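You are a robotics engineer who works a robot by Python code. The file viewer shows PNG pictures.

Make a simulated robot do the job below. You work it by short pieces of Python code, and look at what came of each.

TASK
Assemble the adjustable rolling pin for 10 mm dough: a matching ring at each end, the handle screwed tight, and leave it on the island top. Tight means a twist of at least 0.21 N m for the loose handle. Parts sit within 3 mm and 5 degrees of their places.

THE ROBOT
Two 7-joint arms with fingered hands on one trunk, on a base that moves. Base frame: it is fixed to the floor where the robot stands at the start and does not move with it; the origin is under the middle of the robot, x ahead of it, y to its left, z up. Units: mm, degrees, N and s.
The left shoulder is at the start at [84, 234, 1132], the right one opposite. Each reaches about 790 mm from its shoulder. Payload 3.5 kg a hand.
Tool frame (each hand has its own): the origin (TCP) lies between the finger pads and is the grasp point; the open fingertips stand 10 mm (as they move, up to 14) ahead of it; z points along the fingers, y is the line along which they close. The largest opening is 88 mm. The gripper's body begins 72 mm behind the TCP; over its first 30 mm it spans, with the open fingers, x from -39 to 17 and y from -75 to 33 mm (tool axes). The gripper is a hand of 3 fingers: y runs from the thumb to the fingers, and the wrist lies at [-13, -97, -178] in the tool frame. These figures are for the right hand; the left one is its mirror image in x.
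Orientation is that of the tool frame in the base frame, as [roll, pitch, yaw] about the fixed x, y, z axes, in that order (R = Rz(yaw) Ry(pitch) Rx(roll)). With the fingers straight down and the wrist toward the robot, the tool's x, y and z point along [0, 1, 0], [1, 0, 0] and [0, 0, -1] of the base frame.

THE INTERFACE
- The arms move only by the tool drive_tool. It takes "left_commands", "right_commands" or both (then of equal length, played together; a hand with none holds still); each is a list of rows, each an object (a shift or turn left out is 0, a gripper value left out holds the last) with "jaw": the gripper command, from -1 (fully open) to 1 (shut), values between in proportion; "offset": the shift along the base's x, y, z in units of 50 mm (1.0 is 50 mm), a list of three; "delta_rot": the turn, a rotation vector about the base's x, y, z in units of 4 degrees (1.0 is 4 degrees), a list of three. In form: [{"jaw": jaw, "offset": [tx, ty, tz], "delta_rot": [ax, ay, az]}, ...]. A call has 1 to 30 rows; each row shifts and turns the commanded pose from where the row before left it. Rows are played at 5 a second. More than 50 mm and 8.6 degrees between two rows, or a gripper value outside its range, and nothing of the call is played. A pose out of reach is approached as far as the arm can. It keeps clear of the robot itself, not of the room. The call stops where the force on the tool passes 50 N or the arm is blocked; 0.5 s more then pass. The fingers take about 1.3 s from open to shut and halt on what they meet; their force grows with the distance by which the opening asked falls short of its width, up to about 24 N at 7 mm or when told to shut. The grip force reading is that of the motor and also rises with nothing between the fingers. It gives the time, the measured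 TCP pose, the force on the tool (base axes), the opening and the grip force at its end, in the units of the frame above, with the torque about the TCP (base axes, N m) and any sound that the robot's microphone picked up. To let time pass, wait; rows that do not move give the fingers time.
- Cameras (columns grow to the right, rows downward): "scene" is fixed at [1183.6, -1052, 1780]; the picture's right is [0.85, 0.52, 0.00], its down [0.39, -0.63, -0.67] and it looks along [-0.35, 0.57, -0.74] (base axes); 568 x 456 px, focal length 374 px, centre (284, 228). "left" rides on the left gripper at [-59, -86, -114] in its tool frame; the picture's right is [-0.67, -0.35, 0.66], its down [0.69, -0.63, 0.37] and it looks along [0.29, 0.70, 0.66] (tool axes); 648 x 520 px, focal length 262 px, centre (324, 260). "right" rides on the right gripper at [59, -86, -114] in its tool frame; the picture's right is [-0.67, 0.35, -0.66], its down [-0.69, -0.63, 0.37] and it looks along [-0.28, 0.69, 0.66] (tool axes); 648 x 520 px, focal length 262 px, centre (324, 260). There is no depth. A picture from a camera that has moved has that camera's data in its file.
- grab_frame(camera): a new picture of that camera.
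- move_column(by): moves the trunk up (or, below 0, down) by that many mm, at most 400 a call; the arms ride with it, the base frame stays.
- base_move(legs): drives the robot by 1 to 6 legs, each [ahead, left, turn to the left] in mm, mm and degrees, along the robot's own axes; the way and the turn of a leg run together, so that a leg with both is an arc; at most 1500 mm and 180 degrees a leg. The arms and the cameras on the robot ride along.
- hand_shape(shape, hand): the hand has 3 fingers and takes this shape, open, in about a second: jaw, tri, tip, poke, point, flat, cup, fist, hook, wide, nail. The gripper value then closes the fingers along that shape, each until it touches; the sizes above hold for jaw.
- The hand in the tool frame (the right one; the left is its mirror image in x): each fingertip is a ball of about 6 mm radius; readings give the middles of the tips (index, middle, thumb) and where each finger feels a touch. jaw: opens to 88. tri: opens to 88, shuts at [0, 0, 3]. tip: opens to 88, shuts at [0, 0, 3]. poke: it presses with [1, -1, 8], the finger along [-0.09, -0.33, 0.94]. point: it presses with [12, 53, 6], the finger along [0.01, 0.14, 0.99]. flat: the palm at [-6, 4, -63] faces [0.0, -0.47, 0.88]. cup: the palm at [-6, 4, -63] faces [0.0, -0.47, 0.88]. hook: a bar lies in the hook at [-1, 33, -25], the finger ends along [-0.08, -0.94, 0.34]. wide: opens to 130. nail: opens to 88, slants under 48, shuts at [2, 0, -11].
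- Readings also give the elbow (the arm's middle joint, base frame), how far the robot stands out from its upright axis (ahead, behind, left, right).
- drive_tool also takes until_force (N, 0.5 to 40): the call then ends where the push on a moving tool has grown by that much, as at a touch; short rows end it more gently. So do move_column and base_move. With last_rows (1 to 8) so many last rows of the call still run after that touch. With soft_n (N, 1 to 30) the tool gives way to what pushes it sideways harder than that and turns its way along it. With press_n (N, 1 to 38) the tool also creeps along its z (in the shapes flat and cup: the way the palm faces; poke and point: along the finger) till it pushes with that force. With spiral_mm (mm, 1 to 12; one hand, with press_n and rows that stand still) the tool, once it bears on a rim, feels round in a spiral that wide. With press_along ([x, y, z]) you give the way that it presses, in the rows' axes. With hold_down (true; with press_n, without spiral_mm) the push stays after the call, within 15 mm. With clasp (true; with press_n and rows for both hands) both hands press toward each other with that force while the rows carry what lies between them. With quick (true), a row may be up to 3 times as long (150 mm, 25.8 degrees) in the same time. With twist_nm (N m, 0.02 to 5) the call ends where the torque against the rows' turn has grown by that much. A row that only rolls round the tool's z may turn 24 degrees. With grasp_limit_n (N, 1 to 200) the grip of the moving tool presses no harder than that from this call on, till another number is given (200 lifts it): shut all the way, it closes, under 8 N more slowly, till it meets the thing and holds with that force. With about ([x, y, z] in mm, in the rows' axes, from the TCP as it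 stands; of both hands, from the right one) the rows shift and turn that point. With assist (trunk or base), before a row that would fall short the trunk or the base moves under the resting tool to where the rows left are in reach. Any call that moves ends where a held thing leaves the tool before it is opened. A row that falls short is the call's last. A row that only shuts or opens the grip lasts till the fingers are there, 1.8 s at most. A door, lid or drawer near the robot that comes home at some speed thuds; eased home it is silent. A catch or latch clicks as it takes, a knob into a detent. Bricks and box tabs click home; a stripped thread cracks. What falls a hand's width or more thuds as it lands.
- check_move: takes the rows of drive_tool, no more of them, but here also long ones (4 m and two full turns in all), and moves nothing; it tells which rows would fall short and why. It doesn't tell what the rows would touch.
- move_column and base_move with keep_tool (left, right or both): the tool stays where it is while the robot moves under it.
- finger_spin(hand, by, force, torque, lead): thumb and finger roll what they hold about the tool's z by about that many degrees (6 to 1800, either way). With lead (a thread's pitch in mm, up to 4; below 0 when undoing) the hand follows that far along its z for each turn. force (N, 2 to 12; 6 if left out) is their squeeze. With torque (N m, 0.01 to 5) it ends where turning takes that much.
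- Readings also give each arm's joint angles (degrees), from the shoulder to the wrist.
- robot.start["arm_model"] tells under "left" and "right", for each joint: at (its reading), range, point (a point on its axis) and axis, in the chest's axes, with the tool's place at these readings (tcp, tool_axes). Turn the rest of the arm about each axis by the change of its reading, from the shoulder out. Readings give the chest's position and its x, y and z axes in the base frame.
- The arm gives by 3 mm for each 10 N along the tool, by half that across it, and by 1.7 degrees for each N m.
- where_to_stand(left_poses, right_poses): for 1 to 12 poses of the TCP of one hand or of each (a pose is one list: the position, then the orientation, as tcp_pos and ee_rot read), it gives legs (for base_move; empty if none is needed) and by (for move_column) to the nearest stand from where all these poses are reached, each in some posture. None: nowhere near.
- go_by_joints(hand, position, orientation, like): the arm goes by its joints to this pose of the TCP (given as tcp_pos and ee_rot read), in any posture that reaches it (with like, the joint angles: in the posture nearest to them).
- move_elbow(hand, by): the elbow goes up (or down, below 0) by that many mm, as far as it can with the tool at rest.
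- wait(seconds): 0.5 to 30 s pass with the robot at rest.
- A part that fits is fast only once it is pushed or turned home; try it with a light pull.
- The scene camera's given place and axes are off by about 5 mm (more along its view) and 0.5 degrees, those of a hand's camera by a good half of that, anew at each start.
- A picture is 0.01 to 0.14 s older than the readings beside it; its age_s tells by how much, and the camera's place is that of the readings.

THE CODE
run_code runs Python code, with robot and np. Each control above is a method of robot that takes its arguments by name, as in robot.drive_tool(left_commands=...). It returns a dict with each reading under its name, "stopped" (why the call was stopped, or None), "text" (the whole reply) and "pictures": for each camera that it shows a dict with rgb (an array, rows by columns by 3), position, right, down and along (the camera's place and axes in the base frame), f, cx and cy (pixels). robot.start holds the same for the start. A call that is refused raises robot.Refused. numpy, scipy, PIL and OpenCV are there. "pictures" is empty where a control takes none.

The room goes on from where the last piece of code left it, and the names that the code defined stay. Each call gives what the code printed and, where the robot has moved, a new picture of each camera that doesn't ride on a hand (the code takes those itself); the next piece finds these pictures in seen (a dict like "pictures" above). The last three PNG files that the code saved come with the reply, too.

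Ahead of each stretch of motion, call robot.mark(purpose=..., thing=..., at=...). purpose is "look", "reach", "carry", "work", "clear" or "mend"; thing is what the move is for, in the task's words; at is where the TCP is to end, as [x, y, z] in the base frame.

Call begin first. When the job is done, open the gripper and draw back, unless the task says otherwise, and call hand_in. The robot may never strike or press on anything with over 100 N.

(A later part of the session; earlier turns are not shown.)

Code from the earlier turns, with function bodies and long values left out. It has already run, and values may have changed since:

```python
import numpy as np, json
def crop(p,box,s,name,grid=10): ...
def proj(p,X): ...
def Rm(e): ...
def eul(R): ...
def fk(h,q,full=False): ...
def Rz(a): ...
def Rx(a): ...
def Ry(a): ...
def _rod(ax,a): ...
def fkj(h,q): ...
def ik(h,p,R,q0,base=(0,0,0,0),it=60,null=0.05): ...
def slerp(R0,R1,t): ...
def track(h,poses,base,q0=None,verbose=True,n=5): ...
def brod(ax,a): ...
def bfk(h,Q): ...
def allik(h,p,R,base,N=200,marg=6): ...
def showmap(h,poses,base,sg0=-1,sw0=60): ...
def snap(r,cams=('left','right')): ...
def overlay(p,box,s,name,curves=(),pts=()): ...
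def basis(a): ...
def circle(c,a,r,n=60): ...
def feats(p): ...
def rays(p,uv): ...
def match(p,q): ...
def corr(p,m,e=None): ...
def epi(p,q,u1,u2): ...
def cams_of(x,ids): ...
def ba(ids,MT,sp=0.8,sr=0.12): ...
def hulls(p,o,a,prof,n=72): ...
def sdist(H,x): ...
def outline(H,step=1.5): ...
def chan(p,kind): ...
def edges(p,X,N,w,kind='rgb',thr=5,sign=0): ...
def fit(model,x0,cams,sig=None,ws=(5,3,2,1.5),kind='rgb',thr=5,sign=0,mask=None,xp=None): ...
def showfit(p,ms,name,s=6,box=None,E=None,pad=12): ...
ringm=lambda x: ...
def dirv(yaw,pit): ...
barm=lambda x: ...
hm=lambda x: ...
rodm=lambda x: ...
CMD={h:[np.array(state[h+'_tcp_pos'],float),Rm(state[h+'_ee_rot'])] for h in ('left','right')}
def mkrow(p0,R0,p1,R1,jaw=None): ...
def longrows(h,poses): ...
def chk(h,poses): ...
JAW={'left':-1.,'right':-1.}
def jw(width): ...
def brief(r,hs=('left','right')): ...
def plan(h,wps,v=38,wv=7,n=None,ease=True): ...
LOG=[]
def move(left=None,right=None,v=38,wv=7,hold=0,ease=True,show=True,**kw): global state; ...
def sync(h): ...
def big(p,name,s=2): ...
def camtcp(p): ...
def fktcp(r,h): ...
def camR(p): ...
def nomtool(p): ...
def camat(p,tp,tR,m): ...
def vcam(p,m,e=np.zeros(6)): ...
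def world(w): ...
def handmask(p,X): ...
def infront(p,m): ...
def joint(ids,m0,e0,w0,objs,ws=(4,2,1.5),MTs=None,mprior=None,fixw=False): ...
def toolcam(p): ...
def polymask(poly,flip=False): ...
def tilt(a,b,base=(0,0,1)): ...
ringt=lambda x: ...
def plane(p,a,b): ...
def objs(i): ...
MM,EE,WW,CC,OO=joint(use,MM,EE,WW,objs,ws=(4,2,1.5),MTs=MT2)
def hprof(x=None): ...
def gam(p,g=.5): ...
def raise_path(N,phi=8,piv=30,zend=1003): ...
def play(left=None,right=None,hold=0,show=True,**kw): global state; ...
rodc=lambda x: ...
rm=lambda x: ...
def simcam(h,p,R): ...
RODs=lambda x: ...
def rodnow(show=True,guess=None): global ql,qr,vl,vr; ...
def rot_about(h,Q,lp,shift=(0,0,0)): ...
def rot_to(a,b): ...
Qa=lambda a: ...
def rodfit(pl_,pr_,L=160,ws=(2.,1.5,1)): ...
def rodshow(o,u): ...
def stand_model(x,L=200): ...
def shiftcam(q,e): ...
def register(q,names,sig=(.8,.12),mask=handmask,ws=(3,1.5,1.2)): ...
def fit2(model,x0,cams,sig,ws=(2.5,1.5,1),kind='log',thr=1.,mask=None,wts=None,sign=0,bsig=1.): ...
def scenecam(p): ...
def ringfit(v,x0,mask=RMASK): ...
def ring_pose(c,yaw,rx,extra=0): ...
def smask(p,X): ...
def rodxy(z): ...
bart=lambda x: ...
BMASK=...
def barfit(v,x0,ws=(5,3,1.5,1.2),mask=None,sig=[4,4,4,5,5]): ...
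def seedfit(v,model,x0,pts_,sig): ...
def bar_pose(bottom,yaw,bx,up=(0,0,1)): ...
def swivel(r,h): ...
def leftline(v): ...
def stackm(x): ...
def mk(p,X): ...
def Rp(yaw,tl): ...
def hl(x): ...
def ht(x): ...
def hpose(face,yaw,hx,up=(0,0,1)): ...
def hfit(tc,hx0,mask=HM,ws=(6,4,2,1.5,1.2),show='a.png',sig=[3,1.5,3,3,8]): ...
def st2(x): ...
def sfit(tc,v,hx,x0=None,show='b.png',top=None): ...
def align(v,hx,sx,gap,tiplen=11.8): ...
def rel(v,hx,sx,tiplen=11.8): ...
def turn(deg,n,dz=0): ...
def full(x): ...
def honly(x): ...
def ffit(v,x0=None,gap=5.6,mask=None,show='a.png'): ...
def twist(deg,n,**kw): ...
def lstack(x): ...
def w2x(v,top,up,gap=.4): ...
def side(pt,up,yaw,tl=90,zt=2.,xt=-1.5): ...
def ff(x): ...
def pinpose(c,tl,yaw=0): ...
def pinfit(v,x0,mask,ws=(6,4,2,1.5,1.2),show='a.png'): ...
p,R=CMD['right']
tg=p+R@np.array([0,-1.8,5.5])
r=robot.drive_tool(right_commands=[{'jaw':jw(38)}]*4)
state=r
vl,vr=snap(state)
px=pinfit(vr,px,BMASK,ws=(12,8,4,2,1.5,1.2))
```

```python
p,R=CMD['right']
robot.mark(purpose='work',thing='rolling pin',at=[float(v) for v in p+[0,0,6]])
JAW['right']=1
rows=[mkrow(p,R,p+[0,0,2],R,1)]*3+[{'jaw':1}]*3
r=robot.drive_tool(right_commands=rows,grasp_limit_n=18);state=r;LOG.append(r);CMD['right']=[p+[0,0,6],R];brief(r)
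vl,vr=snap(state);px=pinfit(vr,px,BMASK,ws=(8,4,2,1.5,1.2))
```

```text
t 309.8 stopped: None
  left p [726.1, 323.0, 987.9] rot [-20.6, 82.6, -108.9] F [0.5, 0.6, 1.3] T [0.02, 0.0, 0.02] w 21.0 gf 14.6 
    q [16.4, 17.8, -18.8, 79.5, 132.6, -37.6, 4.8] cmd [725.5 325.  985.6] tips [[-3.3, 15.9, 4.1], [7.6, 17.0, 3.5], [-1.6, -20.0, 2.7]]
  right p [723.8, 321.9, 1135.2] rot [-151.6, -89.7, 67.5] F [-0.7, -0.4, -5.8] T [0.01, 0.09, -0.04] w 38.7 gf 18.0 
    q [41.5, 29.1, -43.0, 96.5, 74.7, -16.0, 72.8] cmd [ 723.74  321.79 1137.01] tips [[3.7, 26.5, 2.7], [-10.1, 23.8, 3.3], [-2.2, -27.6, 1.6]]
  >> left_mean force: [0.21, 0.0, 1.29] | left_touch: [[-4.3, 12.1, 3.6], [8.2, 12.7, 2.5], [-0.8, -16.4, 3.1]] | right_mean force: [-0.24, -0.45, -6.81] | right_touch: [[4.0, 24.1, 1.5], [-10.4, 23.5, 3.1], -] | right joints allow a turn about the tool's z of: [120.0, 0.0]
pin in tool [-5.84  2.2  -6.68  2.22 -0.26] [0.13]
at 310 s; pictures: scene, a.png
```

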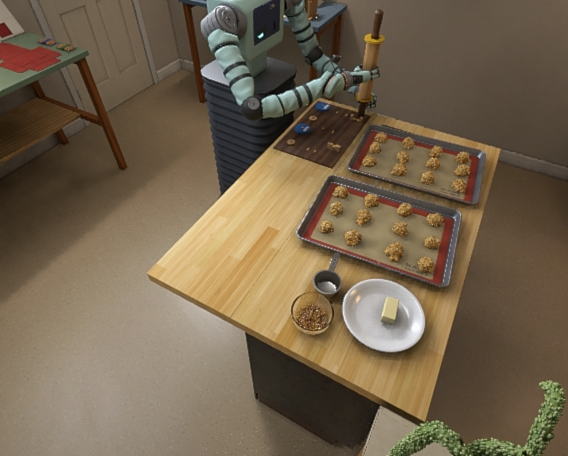

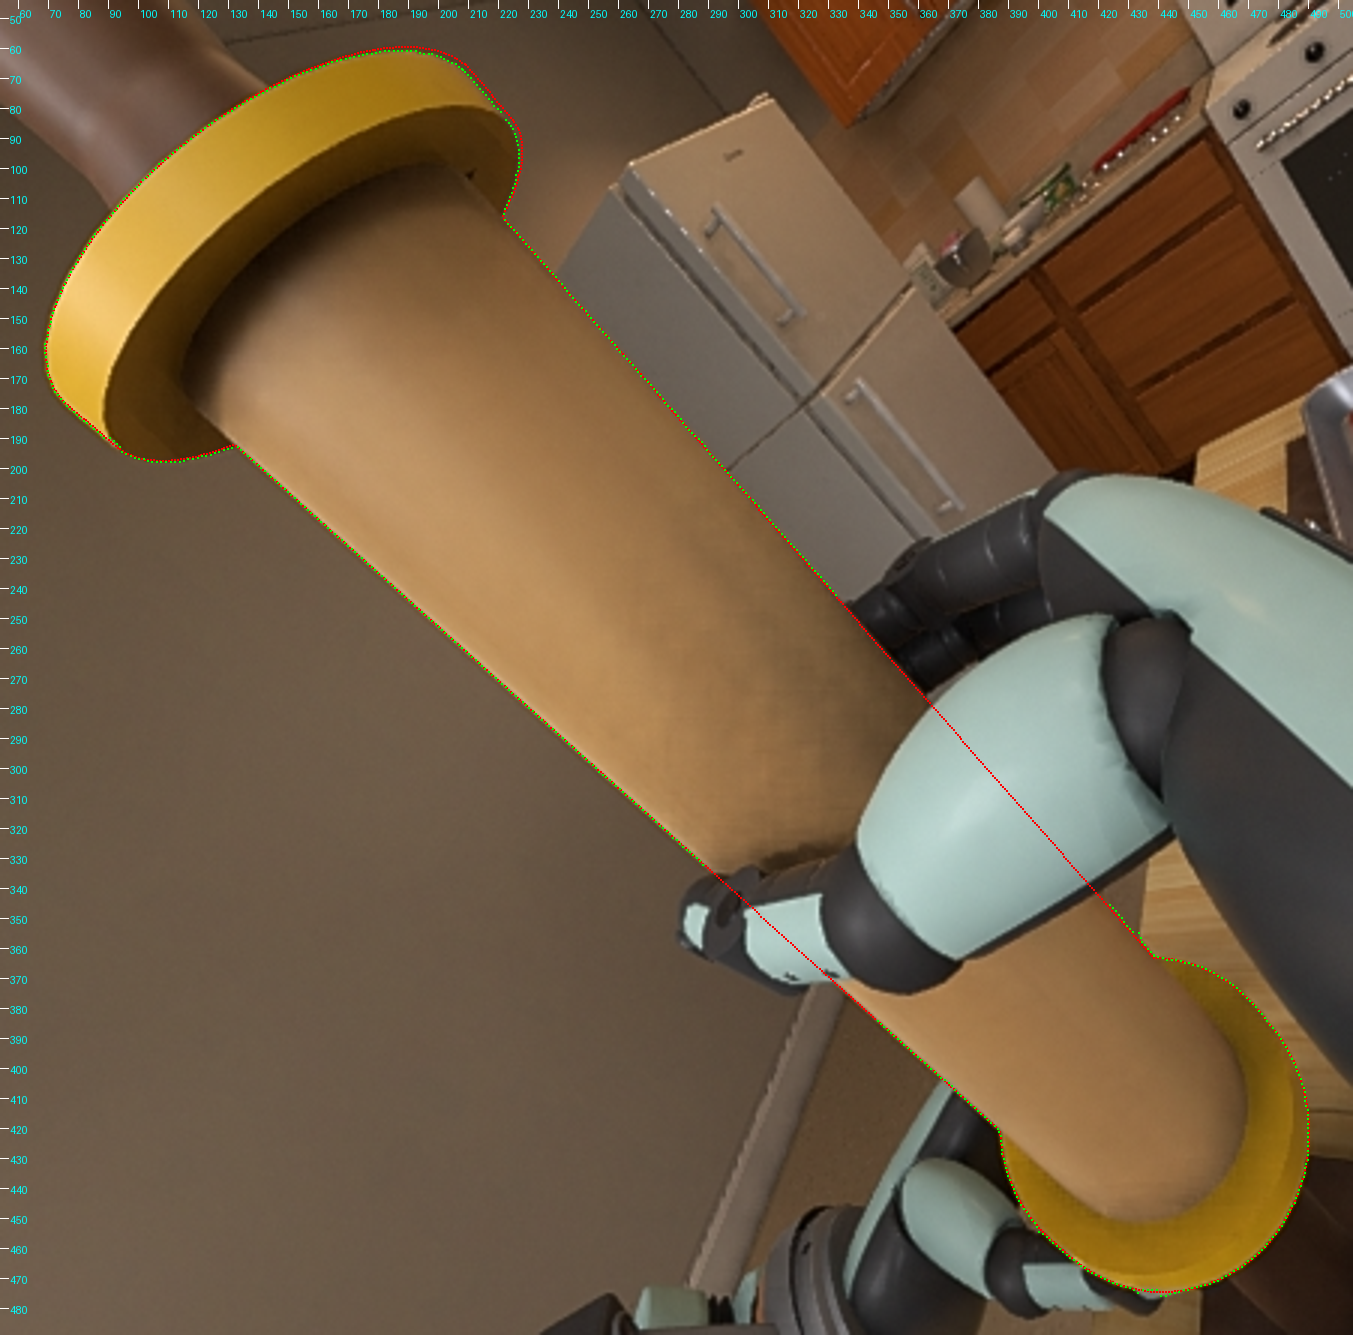

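```python
robot.mark(purpose='clear',thing='rolling pin',at=[670,415,1025])
r=robot.drive_tool(left_commands=[{'jaw':jw(58)}]);state=r;LOG.append(r);JAW['left']=jw(58);brief(r)
vl,vr=snap(state);px=pinfit(vr,px,BMASK,ws=(10,6,4,2,1.5,1.2));big(vl,'l.png')
def ppose(c,tl,yaw=0):
    c_,a_,_=bart(px);R0=Rp(yaw,tl);R=rot_to(R0@a_,R0[:,0])@R0
    return (np.array(c,float)-R@c_,R)
p,R=CMD['right'];PC=p+R@px[:3];print(PC)
PL=np.array([680,-300,950.])
carry=[(p+[0,0,18],R),ppose(PC+[0,-6,45],86,6),ppose([712,225,1190],70,5),ppose([690,-20,1140],32,2),ppose([682,-255,1030],4,0),ppose(PL+[0,0,24],0,0)]
pl,Rl=CMD['left']
lway=[(pl+[0,45,0],Rl),(pl+[-20,85,15],Rl),(np.array([670,425,1025.]),Rl)]
c=robot.check_move(right_commands=longrows('right',carry+[ppose(PL,0,0)]));print(c['text'])
c=robot.check_move(left_commands=longrows('left',lway));print(c['text'])
```

```text
t 311.5 stopped: None
  left p [725.5, 322.6, 987.5] rot [-20.4, 82.6, -108.8] F [-0.6, -0.1, 0.3] T [0.01, -0.01, 0.01] w 57.7 gf 0.0 
    q [16.4, 17.7, -18.8, 79.3, 132.7, -37.8, 4.7] cmd [725.5 325.  985.6] tips [[-4.8, 35.3, 4.0], [8.9, 34.6, 3.1], [0.0, -35.3, 1.6]]
  right p [721.8, 322.6, 1136.5] rot [157.0, -89.6, 119.0] F [-1.8, -0.8, 1.5] T [0.02, -0.01, -0.1] w 34.4 gf 18.2 
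    q [41.7, 29.1, -43.0, 96.5, 74.8, -15.9, 72.7] cmd [ 723.74  321.79 1137.01] tips [[4.8, 20.4, 2.7], [-10.1, 23.8, 3.3], [1.5, -22.0, 1.9]]
  >> left_mean force: [0.26, 0.02, 0.21] | right_mean force: [-0.14, -0.3, -3.35] | right_touch: [[6.4, 25.8, -11.0], -, -] | left joints allow a turn about the tool's z of: [60.0, -140.0]
pin in tool [-7.06  1.07 -8.67 -0.2  -0.35] [0.53]
[ 725.7   313.25 1129.99]
every row is in reach
right fingertips at the last pose, as now bent (base frame): [[688.0, -288.0, 941.0], [684.0, -302.0, 941.0], [665.0, -291.0, 941.0]]
every row is in reach
left fingertips at the last pose, as now bent (base frame): [[705.0, 420.0, 1030.0], [705.0, 420.0, 1016.0], [634.0, 420.0, 1028.0]]
at 316 s; pictures: scene, a.png, l.png
```

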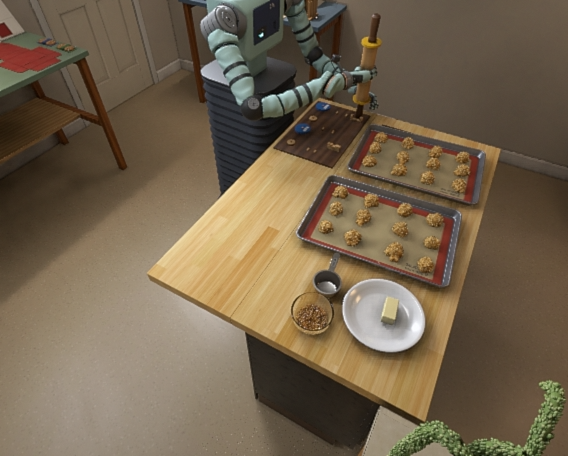

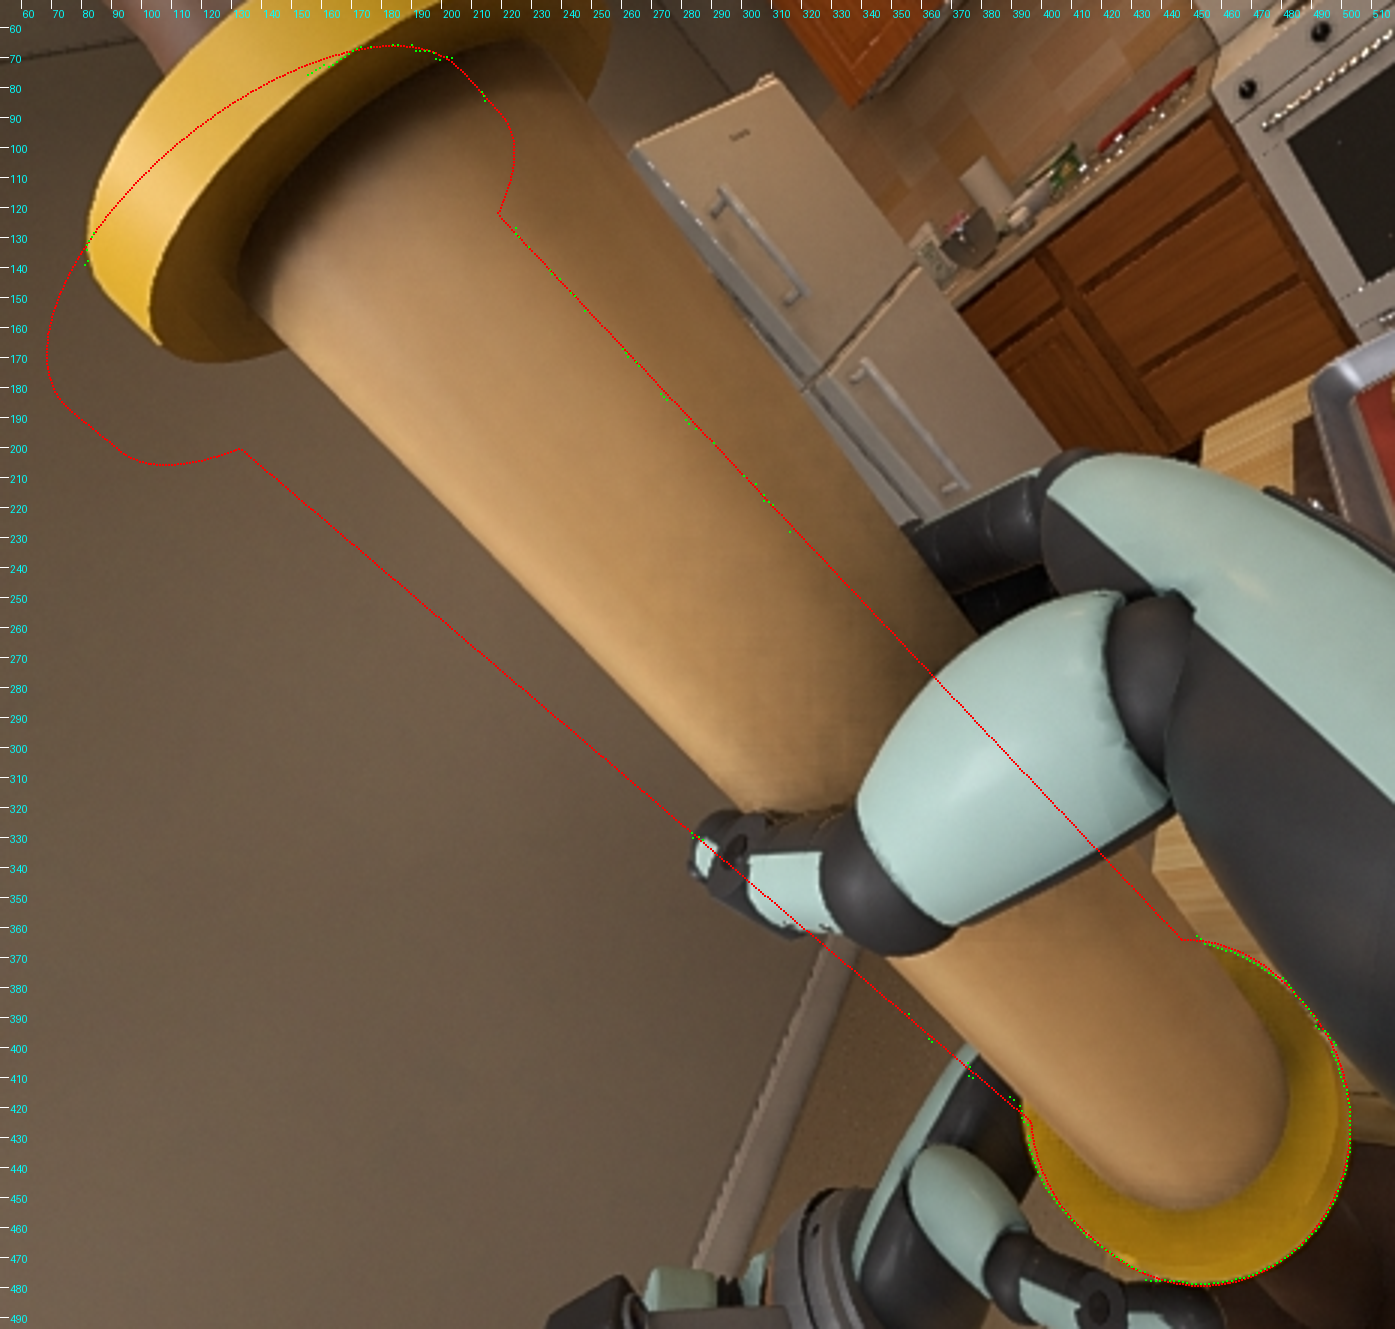

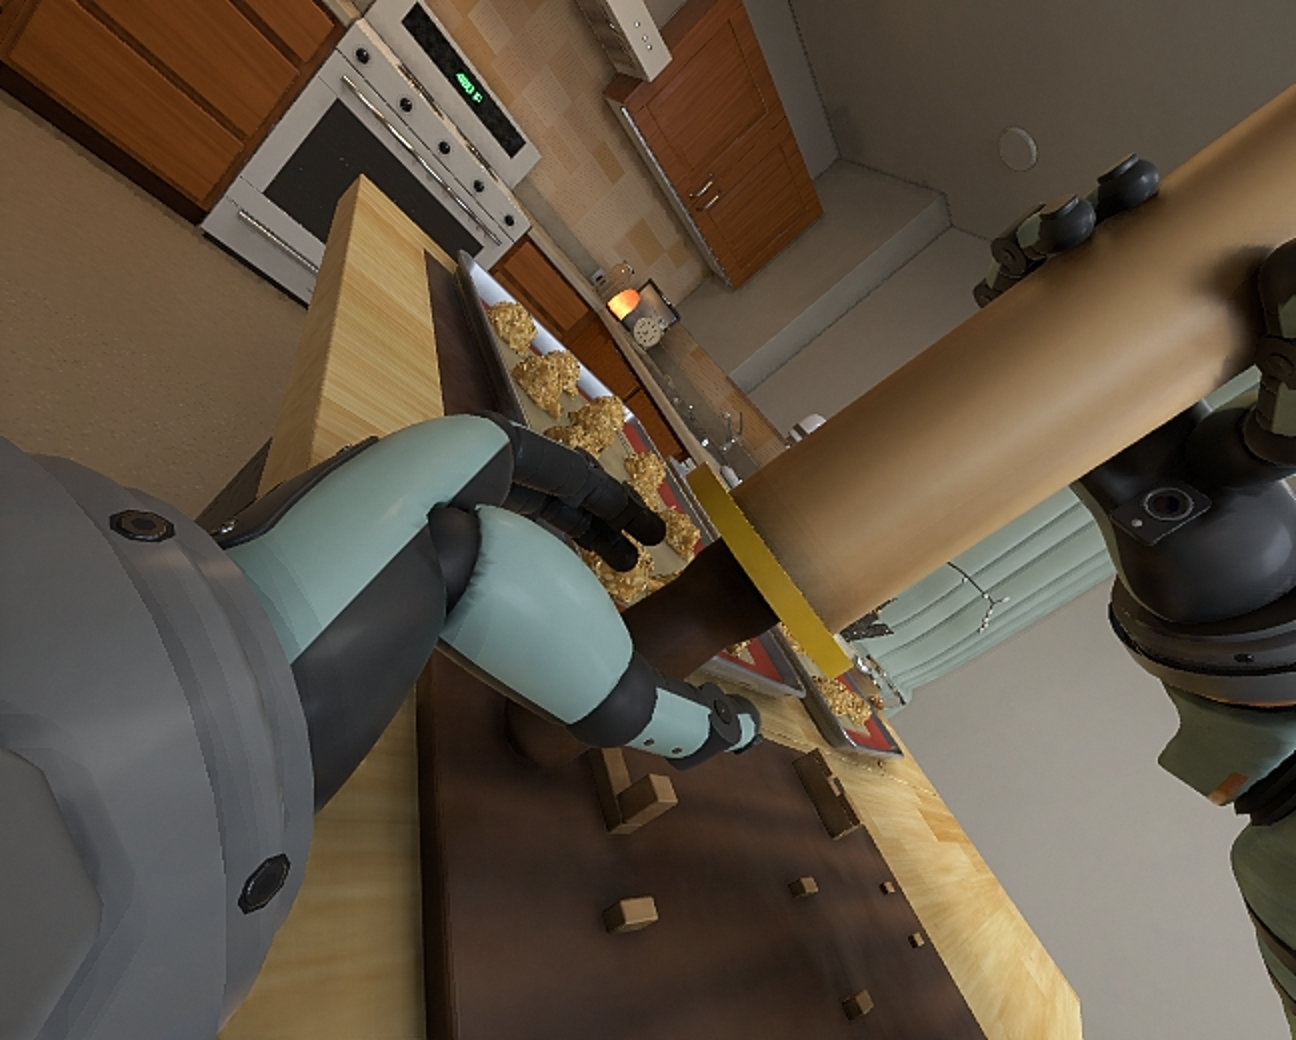

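```python
r=robot.wait(seconds=0.5);state=r;LOG.append(r);brief(r)
vl,vr,vs=snap(state,('left','right','scene'));big(vr,'r.png');big(vl,'l.png');crop(vs,(320,0,410,130),8,'s.png')
```

```text
t 320.1 stopped: None
  left p [725.6, 322.8, 987.4] rot [-20.4, 82.6, -108.8] F [0.4, 0.5, 1.0] T [-0.02, -0.01, 0.04] w 57.7 gf 0.0 
    q [16.4, 17.8, -18.8, 79.3, 132.7, -37.8, 4.7] cmd [725.5 325.  985.6] tips [[-4.8, 35.3, 4.0], [8.9, 34.6, 3.1], [0.0, -35.3, 1.6]]
  right p [722.4, 321.8, 1138.8] rot [-95.9, -89.9, 11.9] F [4.4, 1.3, -1.9] T [0.38, 0.07, -0.04] w 18.0 gf 18.3 
    q [41.7, 29.1, -43.2, 96.4, 75.2, -15.5, 72.4] cmd [ 723.74  321.79 1137.01] tips [[6.2, 10.2, 0.4], [-9.6, 5.9, 1.1], [2.2, -13.0, 0.3]]
  >> left_mean force: [0.36, 0.52, -0.07] | right_mean force: [-0.17, 0.95, -0.26]
at 322 s; pictures: scene, r.png, l.png, s.png
```

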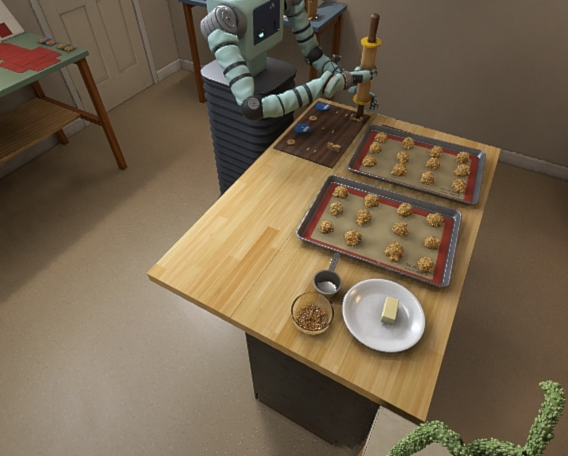

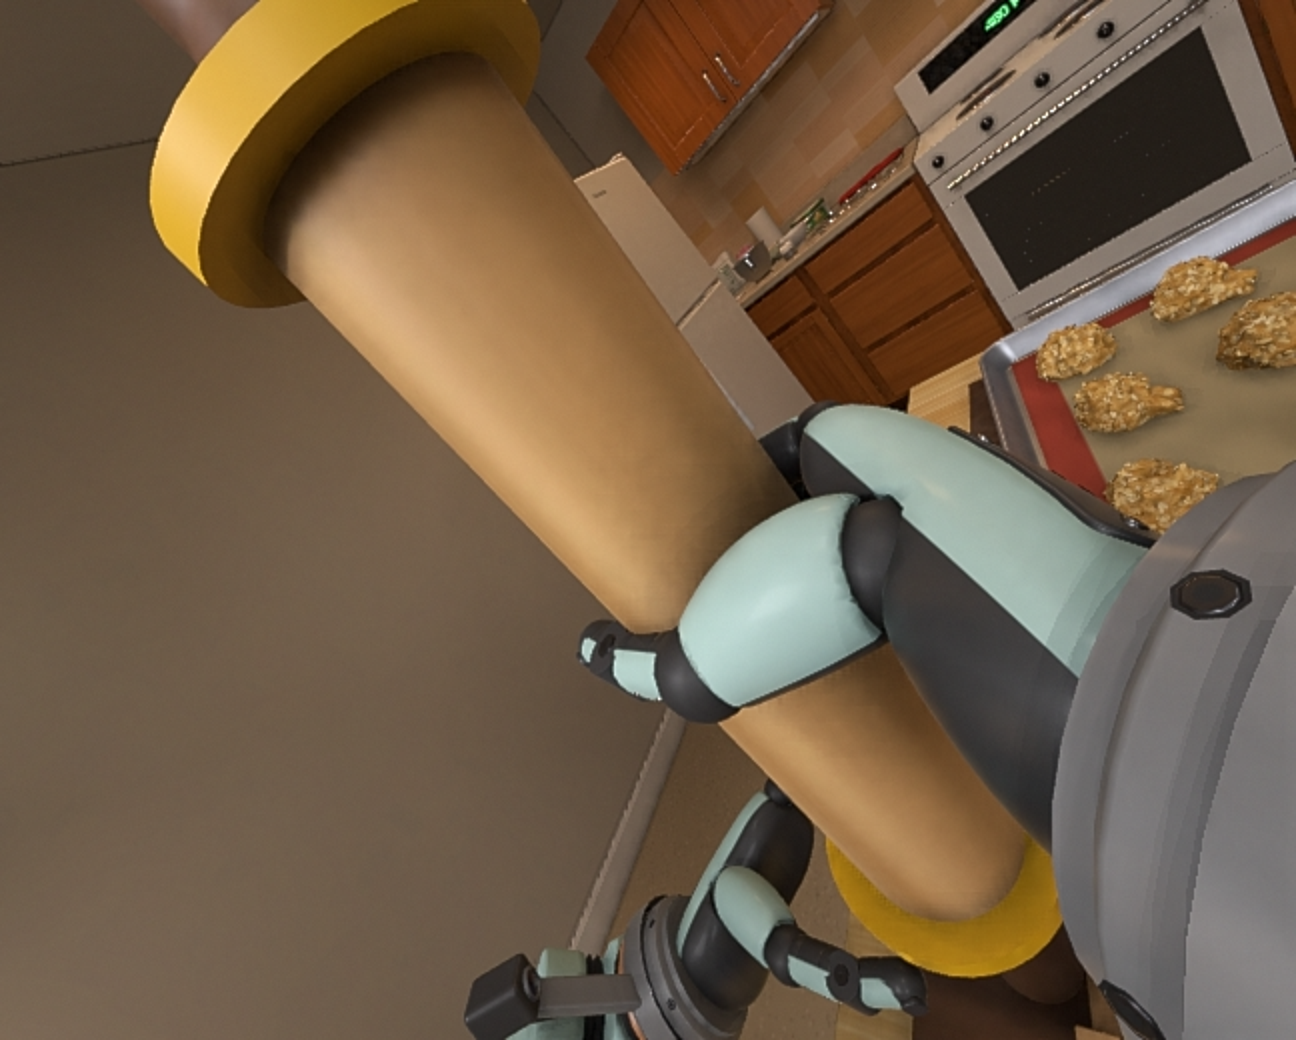

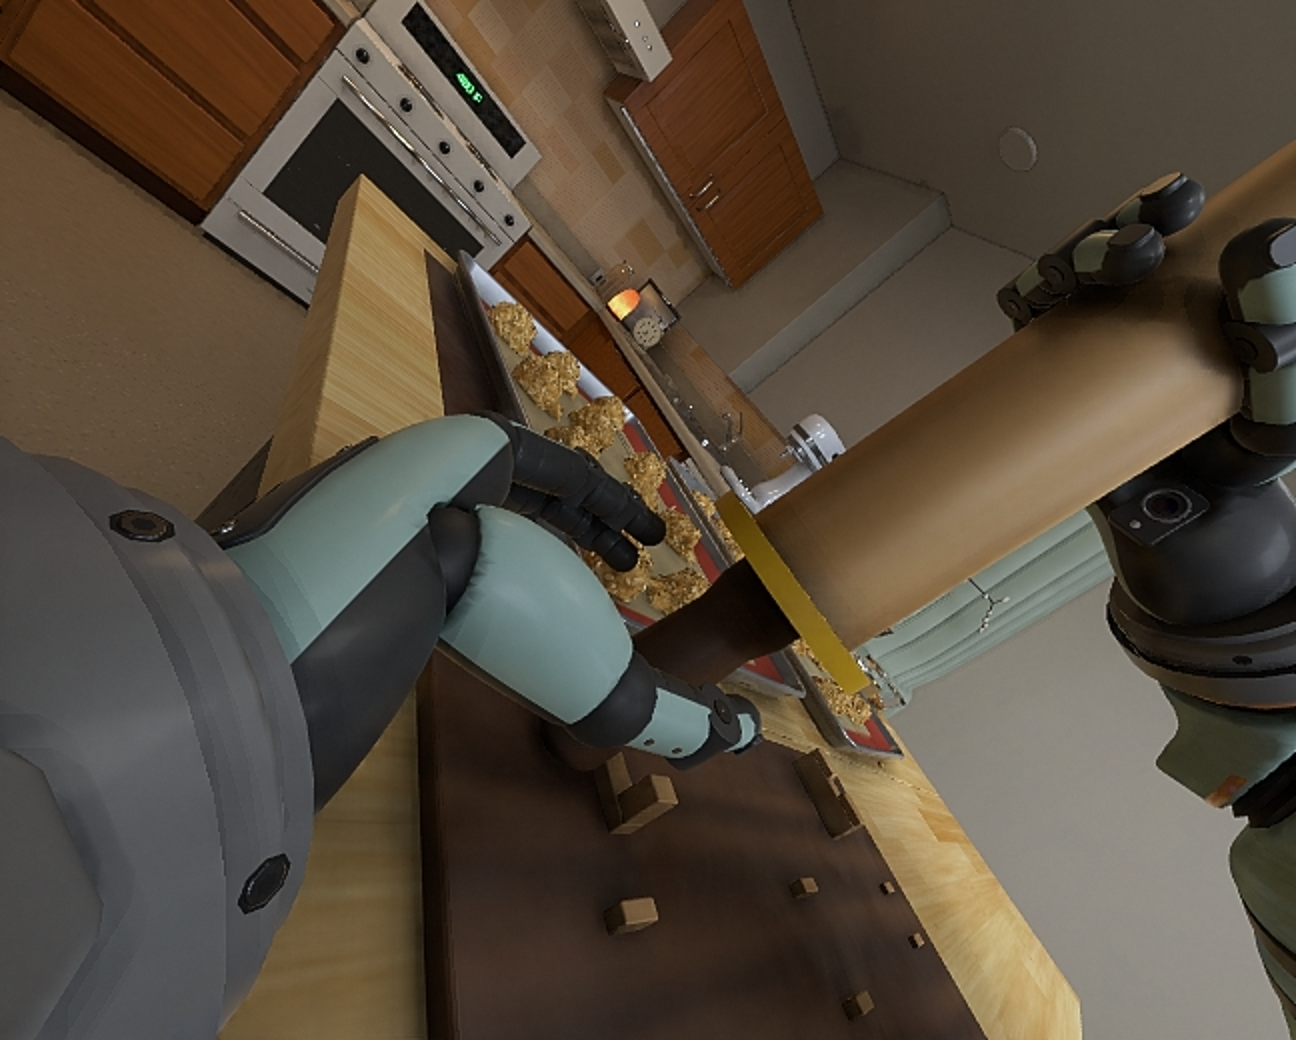

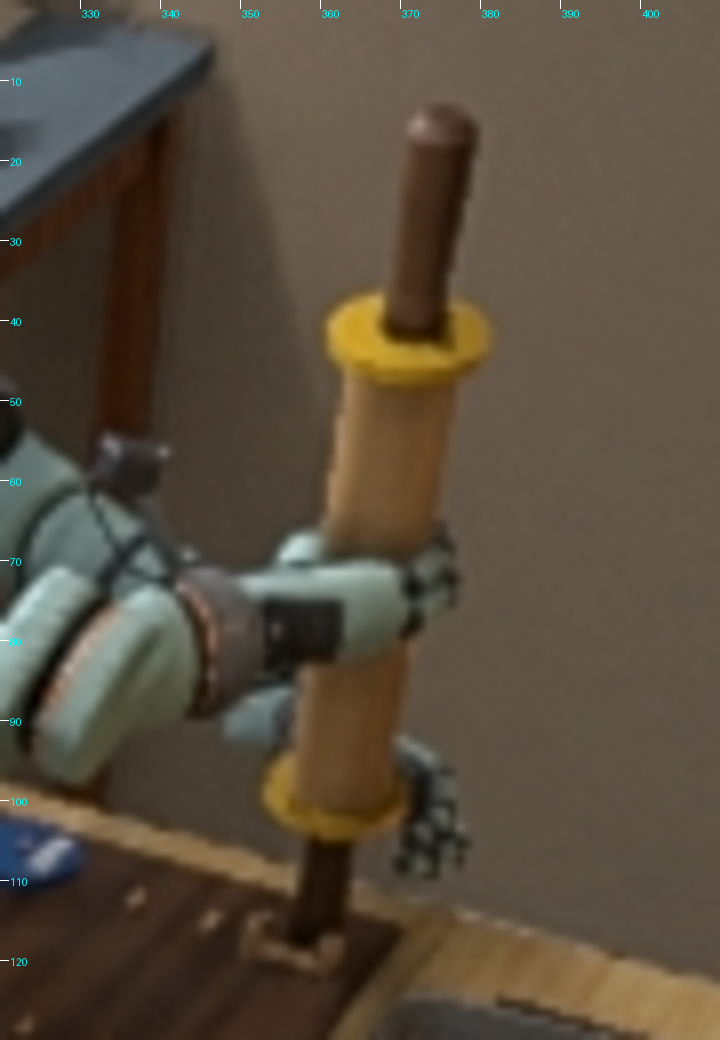

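```python
r=robot.drive_tool(right_commands=[{'jaw':1}]*4,grasp_limit_n=10);state=r;LOG.append(r);brief(r,('right',))
r=robot.wait(seconds=0.5);state=r;LOG.append(r);brief(r,('right',))
vl,vr=snap(state);big(vl,'l.png')
mk9=polymask([(283,335),(286,308),(335,305),(345,280),(400,243),(378,215),(410,195),(648,230),(648,520),(560,520),(526,480),(526,425),(445,325),(372,358),(345,364),(300,350)])
px=pinfit(vr,np.array([-7,6,-26,2.5,0]),mk9,ws=(20,12,8,4,2,1.5,1.2))
```

```text
t 326.5 stopped: None
  right p [722.4, 321.6, 1138.6] rot [-95.9, -89.9, 11.9] F [-4.3, -1.3, -0.6] T [0.07, 0.04, -0.02] w 19.1 gf 10.5 
    q [41.7, 29.1, -43.2, 96.4, 75.1, -15.6, 72.4] cmd [ 723.74  321.79 1137.01] tips [[4.6, 11.9, 1.9], [-8.2, 7.5, 1.4], [0.9, -16.0, 2.4]]
  >> left_mean force: [0.03, -0.04, 0.07] | right_mean force: [-0.24, 0.43, -0.69] | right_touch: [[8.4, 23.1, -33.1], -, [0.8, -24.5, -24.1]] | right joints allow a turn about the tool's z of: [120.0, 0.0]
t 327.4 stopped: None
  right p [722.5, 321.7, 1138.6] rot [-150.7, -89.9, 66.7] F [-4.3, -0.8, -0.1] T [0.01, -0.01, -0.04] w 18.4 gf 10.0 
    q [41.7, 29.1, -43.2, 96.4, 75.1, -15.7, 72.6] cmd [ 723.74  321.79 1137.01] tips [[5.4, 12.5, 2.7], [-9.2, 8.7, 1.8], [0.9, -16.0, 2.4]]
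  >> left_mean force: [0.09, -0.09, 0.19] | right_mean force: [-0.88, -0.06, -0.43] | right_touch: [[7.9, 23.4, -33.0], -, [0.9, -24.1, -25.8]]
pin in tool [-14.42   1.3  -31.61   5.12  -1.84] [0.15]
at 329 s; pictures: scene, l.png, a.png
```

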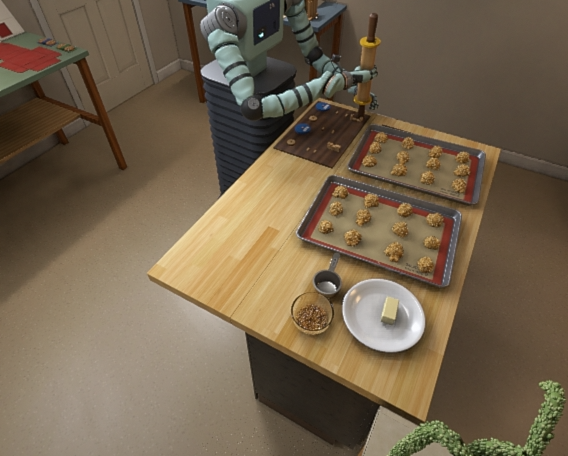

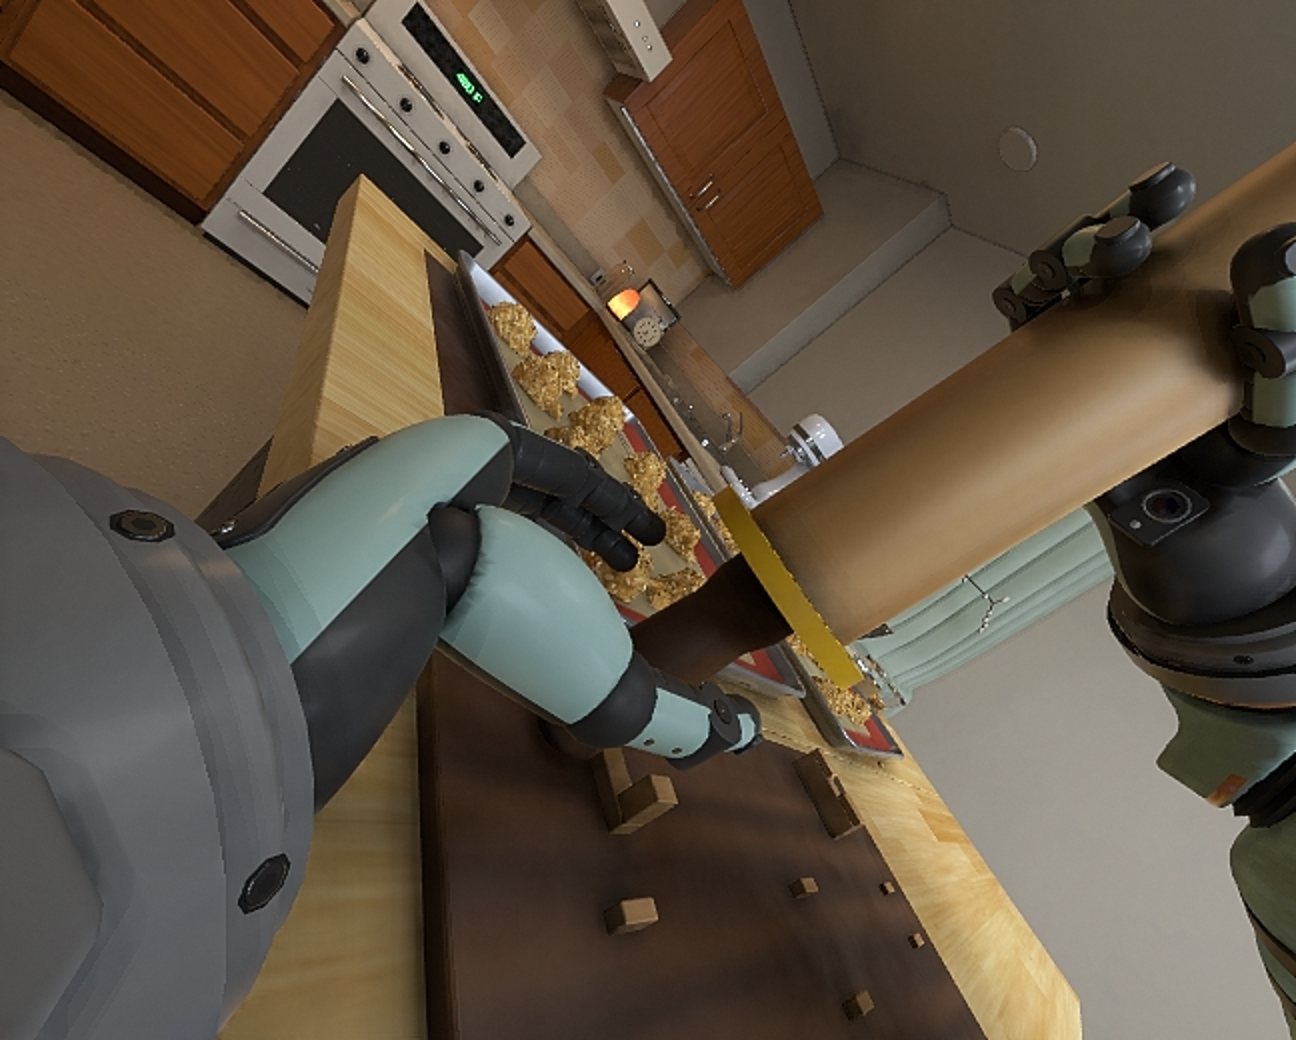

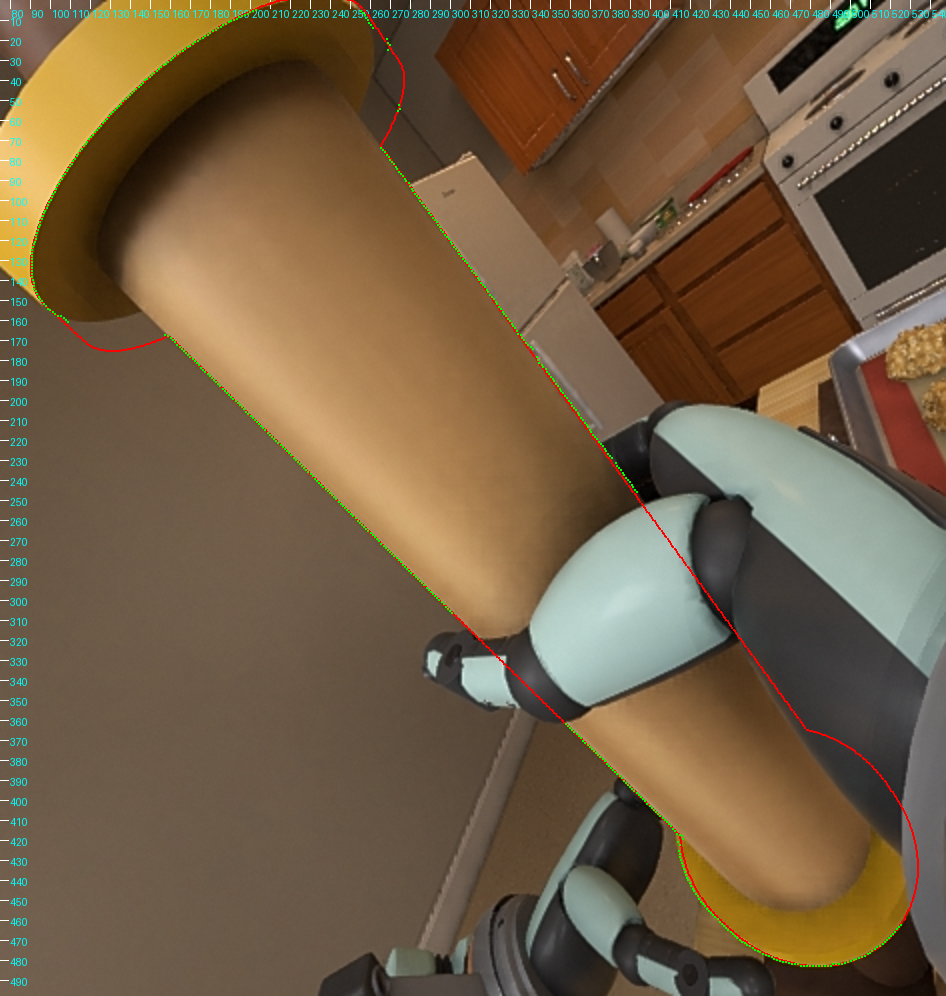

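```python
cl=camat(vl,vl['tcp'],vl['R'],MM[:6])
def lfull(x):
    u=np.array([x[3],x[4],1.]);u/=np.linalg.norm(u);return (x[:3],u,[(-s,r) for s,r in hprof()][::-1]+[(0,35),(7,35),(7,25),(227,25)])
LM2=polymask([(0,200),(260,200),(340,255),(325,290),(305,290),(320,330),(385,350),(380,385),(300,385),(0,520)])
LM3=lambda p,X: LM2(p,X)&(X[:,0]<495)|((X[:,0]<540)&(X[:,1]>240)&(X[:,0]>=495))
px=pinfit(vr,np.array([-9,1.3,-30,4.5,-1.5]),mk9,ws=(6,4,2,1.5,1.2))
c_,a_,_=bart(px);cw=vr['tcp']+vr['R']@c_;aw=vr['R']@a_;print(cw,aw,'foot',cw-aw*205)
lx,res,E=fit(lfull,np.r_[cw-aw*117,aw[:2]],[cl],sig=[3,3,3,.05,.05],ws=(8,6,4,3,1.5),mask=LM3,thr=3);u=lfull(lx)[1];print(lx,res,u.tolist(),'centre',lx[:3]+u*117,'foot',lx[:3]-u*88,'neck',lx[:3]-u*24)
g=dict(cl);g['rgb']=(255*(cl['rgb']/255.)**.7).astype('u1');showfit(g,[lfull(lx)],'l.png',box=(240,80,648,430),s=3,E=E[0])
```

```text
pin in tool [ -7.86   0.31 -33.26   4.46  -1.41] [0.15]
[ 726.28  288.64 1130.79] [-0.02 -0.08  1.  ] foot [729.49 304.7  926.45]
[ 727.47  298.74 1013.26   -0.02   -0.07] [0.29] [-0.015443947142662342, -0.07378696411375796, 0.9971544355933688] centre [ 725.66  290.1  1129.93] foot [728.83 305.23 925.51] neck [727.84 300.51 989.33]
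at 329 s; pictures: a.png, l.png
```

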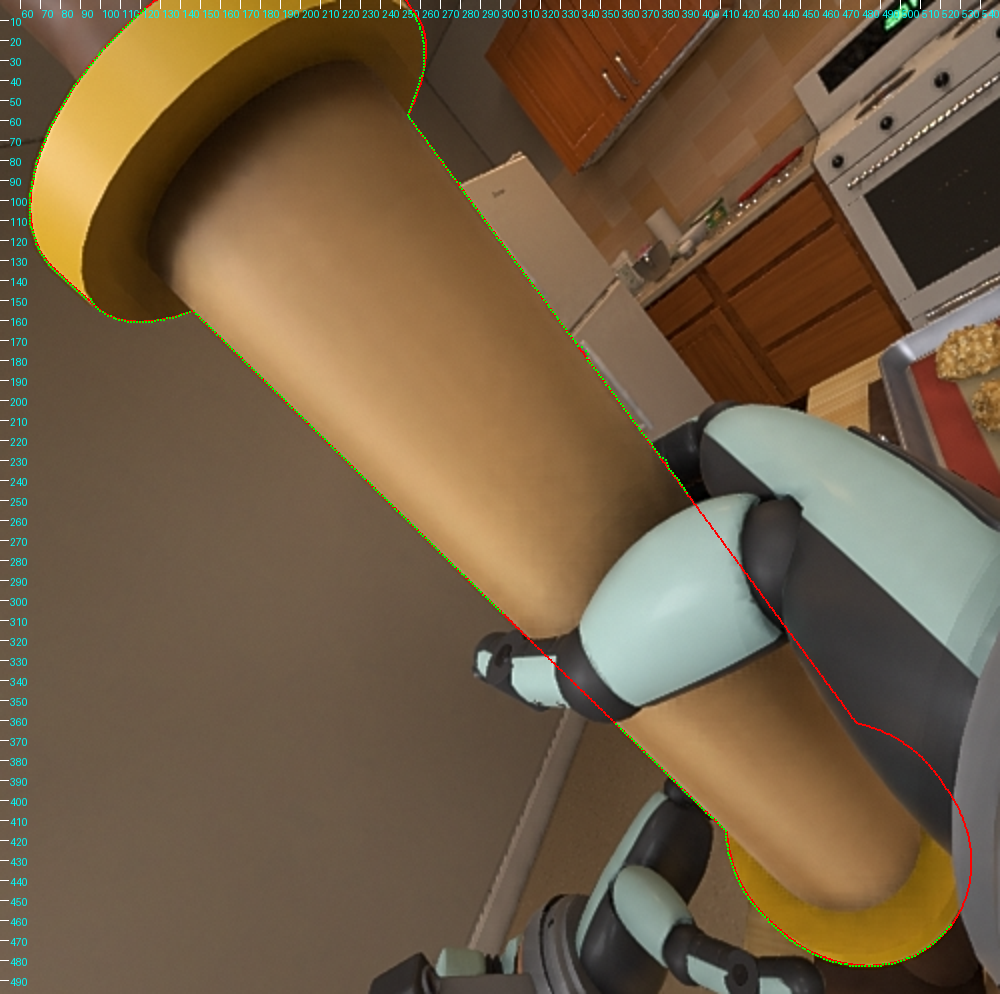

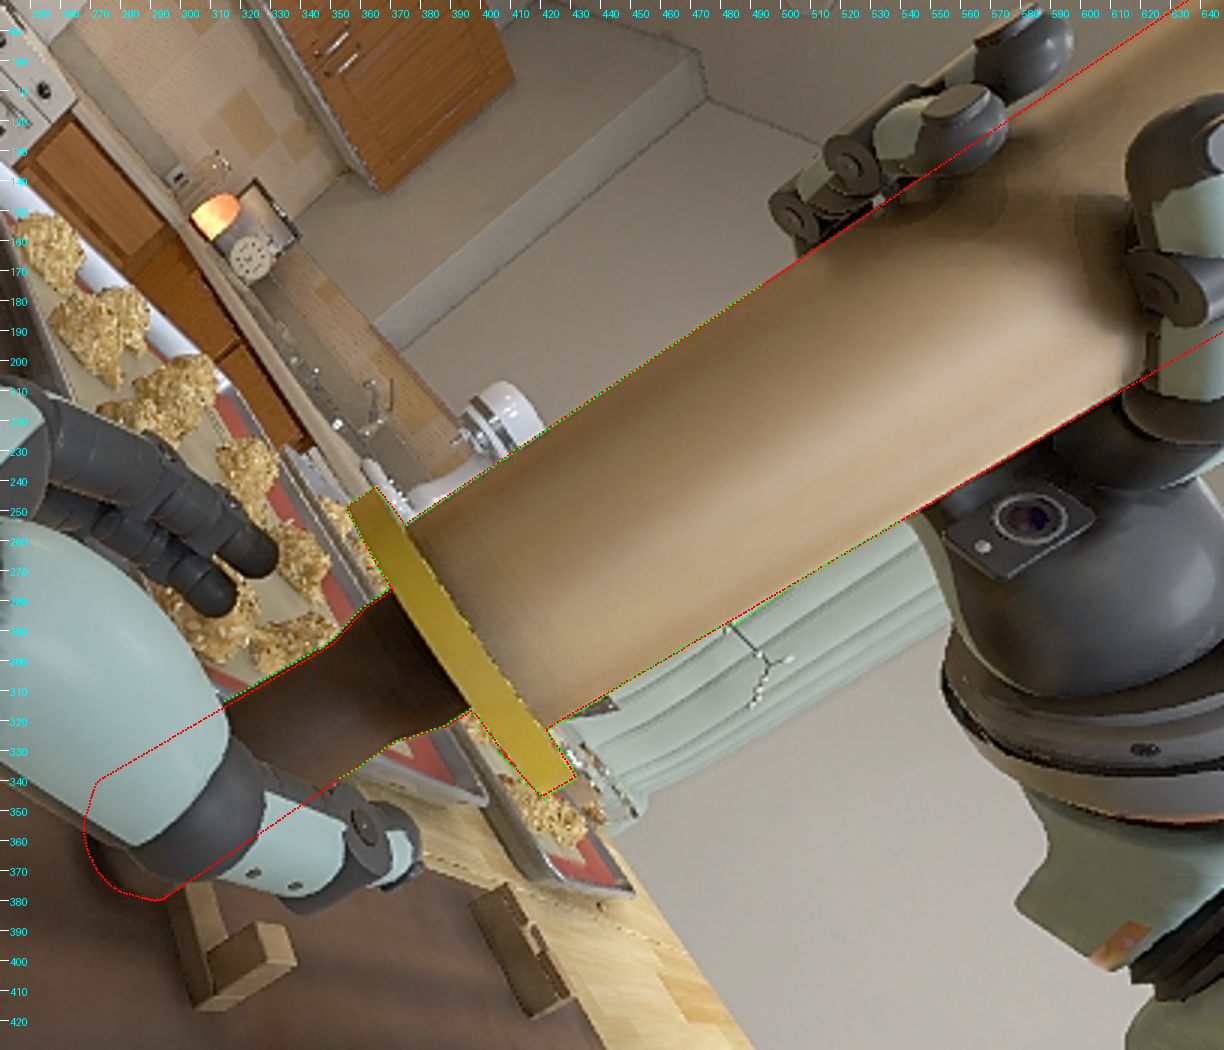

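```python
sync('left');p,R=CMD['right'];pl,Rl=CMD['left']
GL=np.array([729,305,987.8])-Rl@np.array([0,-1.,2.7]);GL[2]=987.5
robot.mark(purpose='mend',thing='rolling pin',at=[float(v) for v in GL])
JAW['right']=jw(23)
r=move(left=[(GL,Rl,jw(50))],right=[(p+[2.5,14.5,0],R,jw(23))],v=6,show=False);brief(r)
vl,vr=snap(state);cl=camat(vl,vl['tcp'],vl['R'],MM[:6])
px=pinfit(vr,np.array([-8,0,-32,0,0]),mk9,ws=(12,8,4,2,1.5,1.2))
c_,a_,_=bart(px);cw=vr['tcp']+vr['R']@c_;aw=vr['R']@a_;print(cw,aw,'foot',cw-aw*205)
LM4=lambda p,X: polymask([(0,200),(260,200),(335,255),(330,290),(305,290),(320,328),(378,345),(375,380),(300,385),(0,520)])(p,X)&((X[:,0]<470)|((X[:,0]<520)&(X[:,1]>235)))
lx,res,E=fit(lfull,np.r_[cw-aw*117,aw[:2]],[cl],sig=[3,3,3,.05,.05],ws=(8,6,4,3,1.5),mask=LM4,thr=3);u=lfull(lx)[1];print(lx,res,u.tolist(),'foot',lx[:3]-u*88,'neck in left tool',vl['R'].T@(lx[:3]-u*25-vl['tcp']))
g=dict(cl);g['rgb']=(255*(cl['rgb']/255.)**.7).astype('u1');showfit(g,[lfull(lx)],'l.png',box=(240,80,648,430),s=3,E=E[0])
```

```text
t 330.7 stopped: None
  left p [729.5, 309.9, 986.0] rot [-20.4, 82.6, -108.8] F [-0.3, -0.2, 0.7] T [-0.01, -0.01, 0.01] w 49.7 gf 0.1 
    q [17.5, 16.1, -19.3, 78.0, 131.6, -36.8, 4.1] cmd [729.92 307.7  987.5 ] tips [[-5.6, 30.6, 3.5], [9.3, 31.1, 2.9], [0.0, -30.9, 2.6]]
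  right p [724.2, 338.2, 1137.6] rot [-153.3, -89.8, 69.3] F [-0.8, 0.4, 0.6] T [0.01, 0.13, 0.02] w 26.9 gf 10.1 
    q [42.1, 26.1, -42.5, 94.7, 72.4, -17.0, 74.1] cmd [ 726.24  336.29 1137.01] tips [[5.0, 15.8, 2.1], [-9.1, 14.1, 2.0], [0.7, -18.3, 1.7]]
  >> right_touch: [[8.3, 24.3, -41.7], -, -] | left joints allow a turn about the tool's z of: [60.0, -140.0] | right joints allow a turn about the tool's z of: [130.0, 0.0]
pin in tool [ -7.92   1.3  -34.39   0.85  -0.58] [0.13]
[ 729.08  304.11 1129.78] [-0.01 -0.01  1.  ] foot [730.57 306.69 924.8 ]
[ 728.66  308.65 1013.75   -0.05    0.02] [0.59] [-0.04842532311735986, 0.015501752811318473, 0.9987065053061166] foot [732.93 307.29 925.87] neck in left tool [-2.58  0.21  1.97]
at 331 s; pictures: scene, a.png, l.png
```

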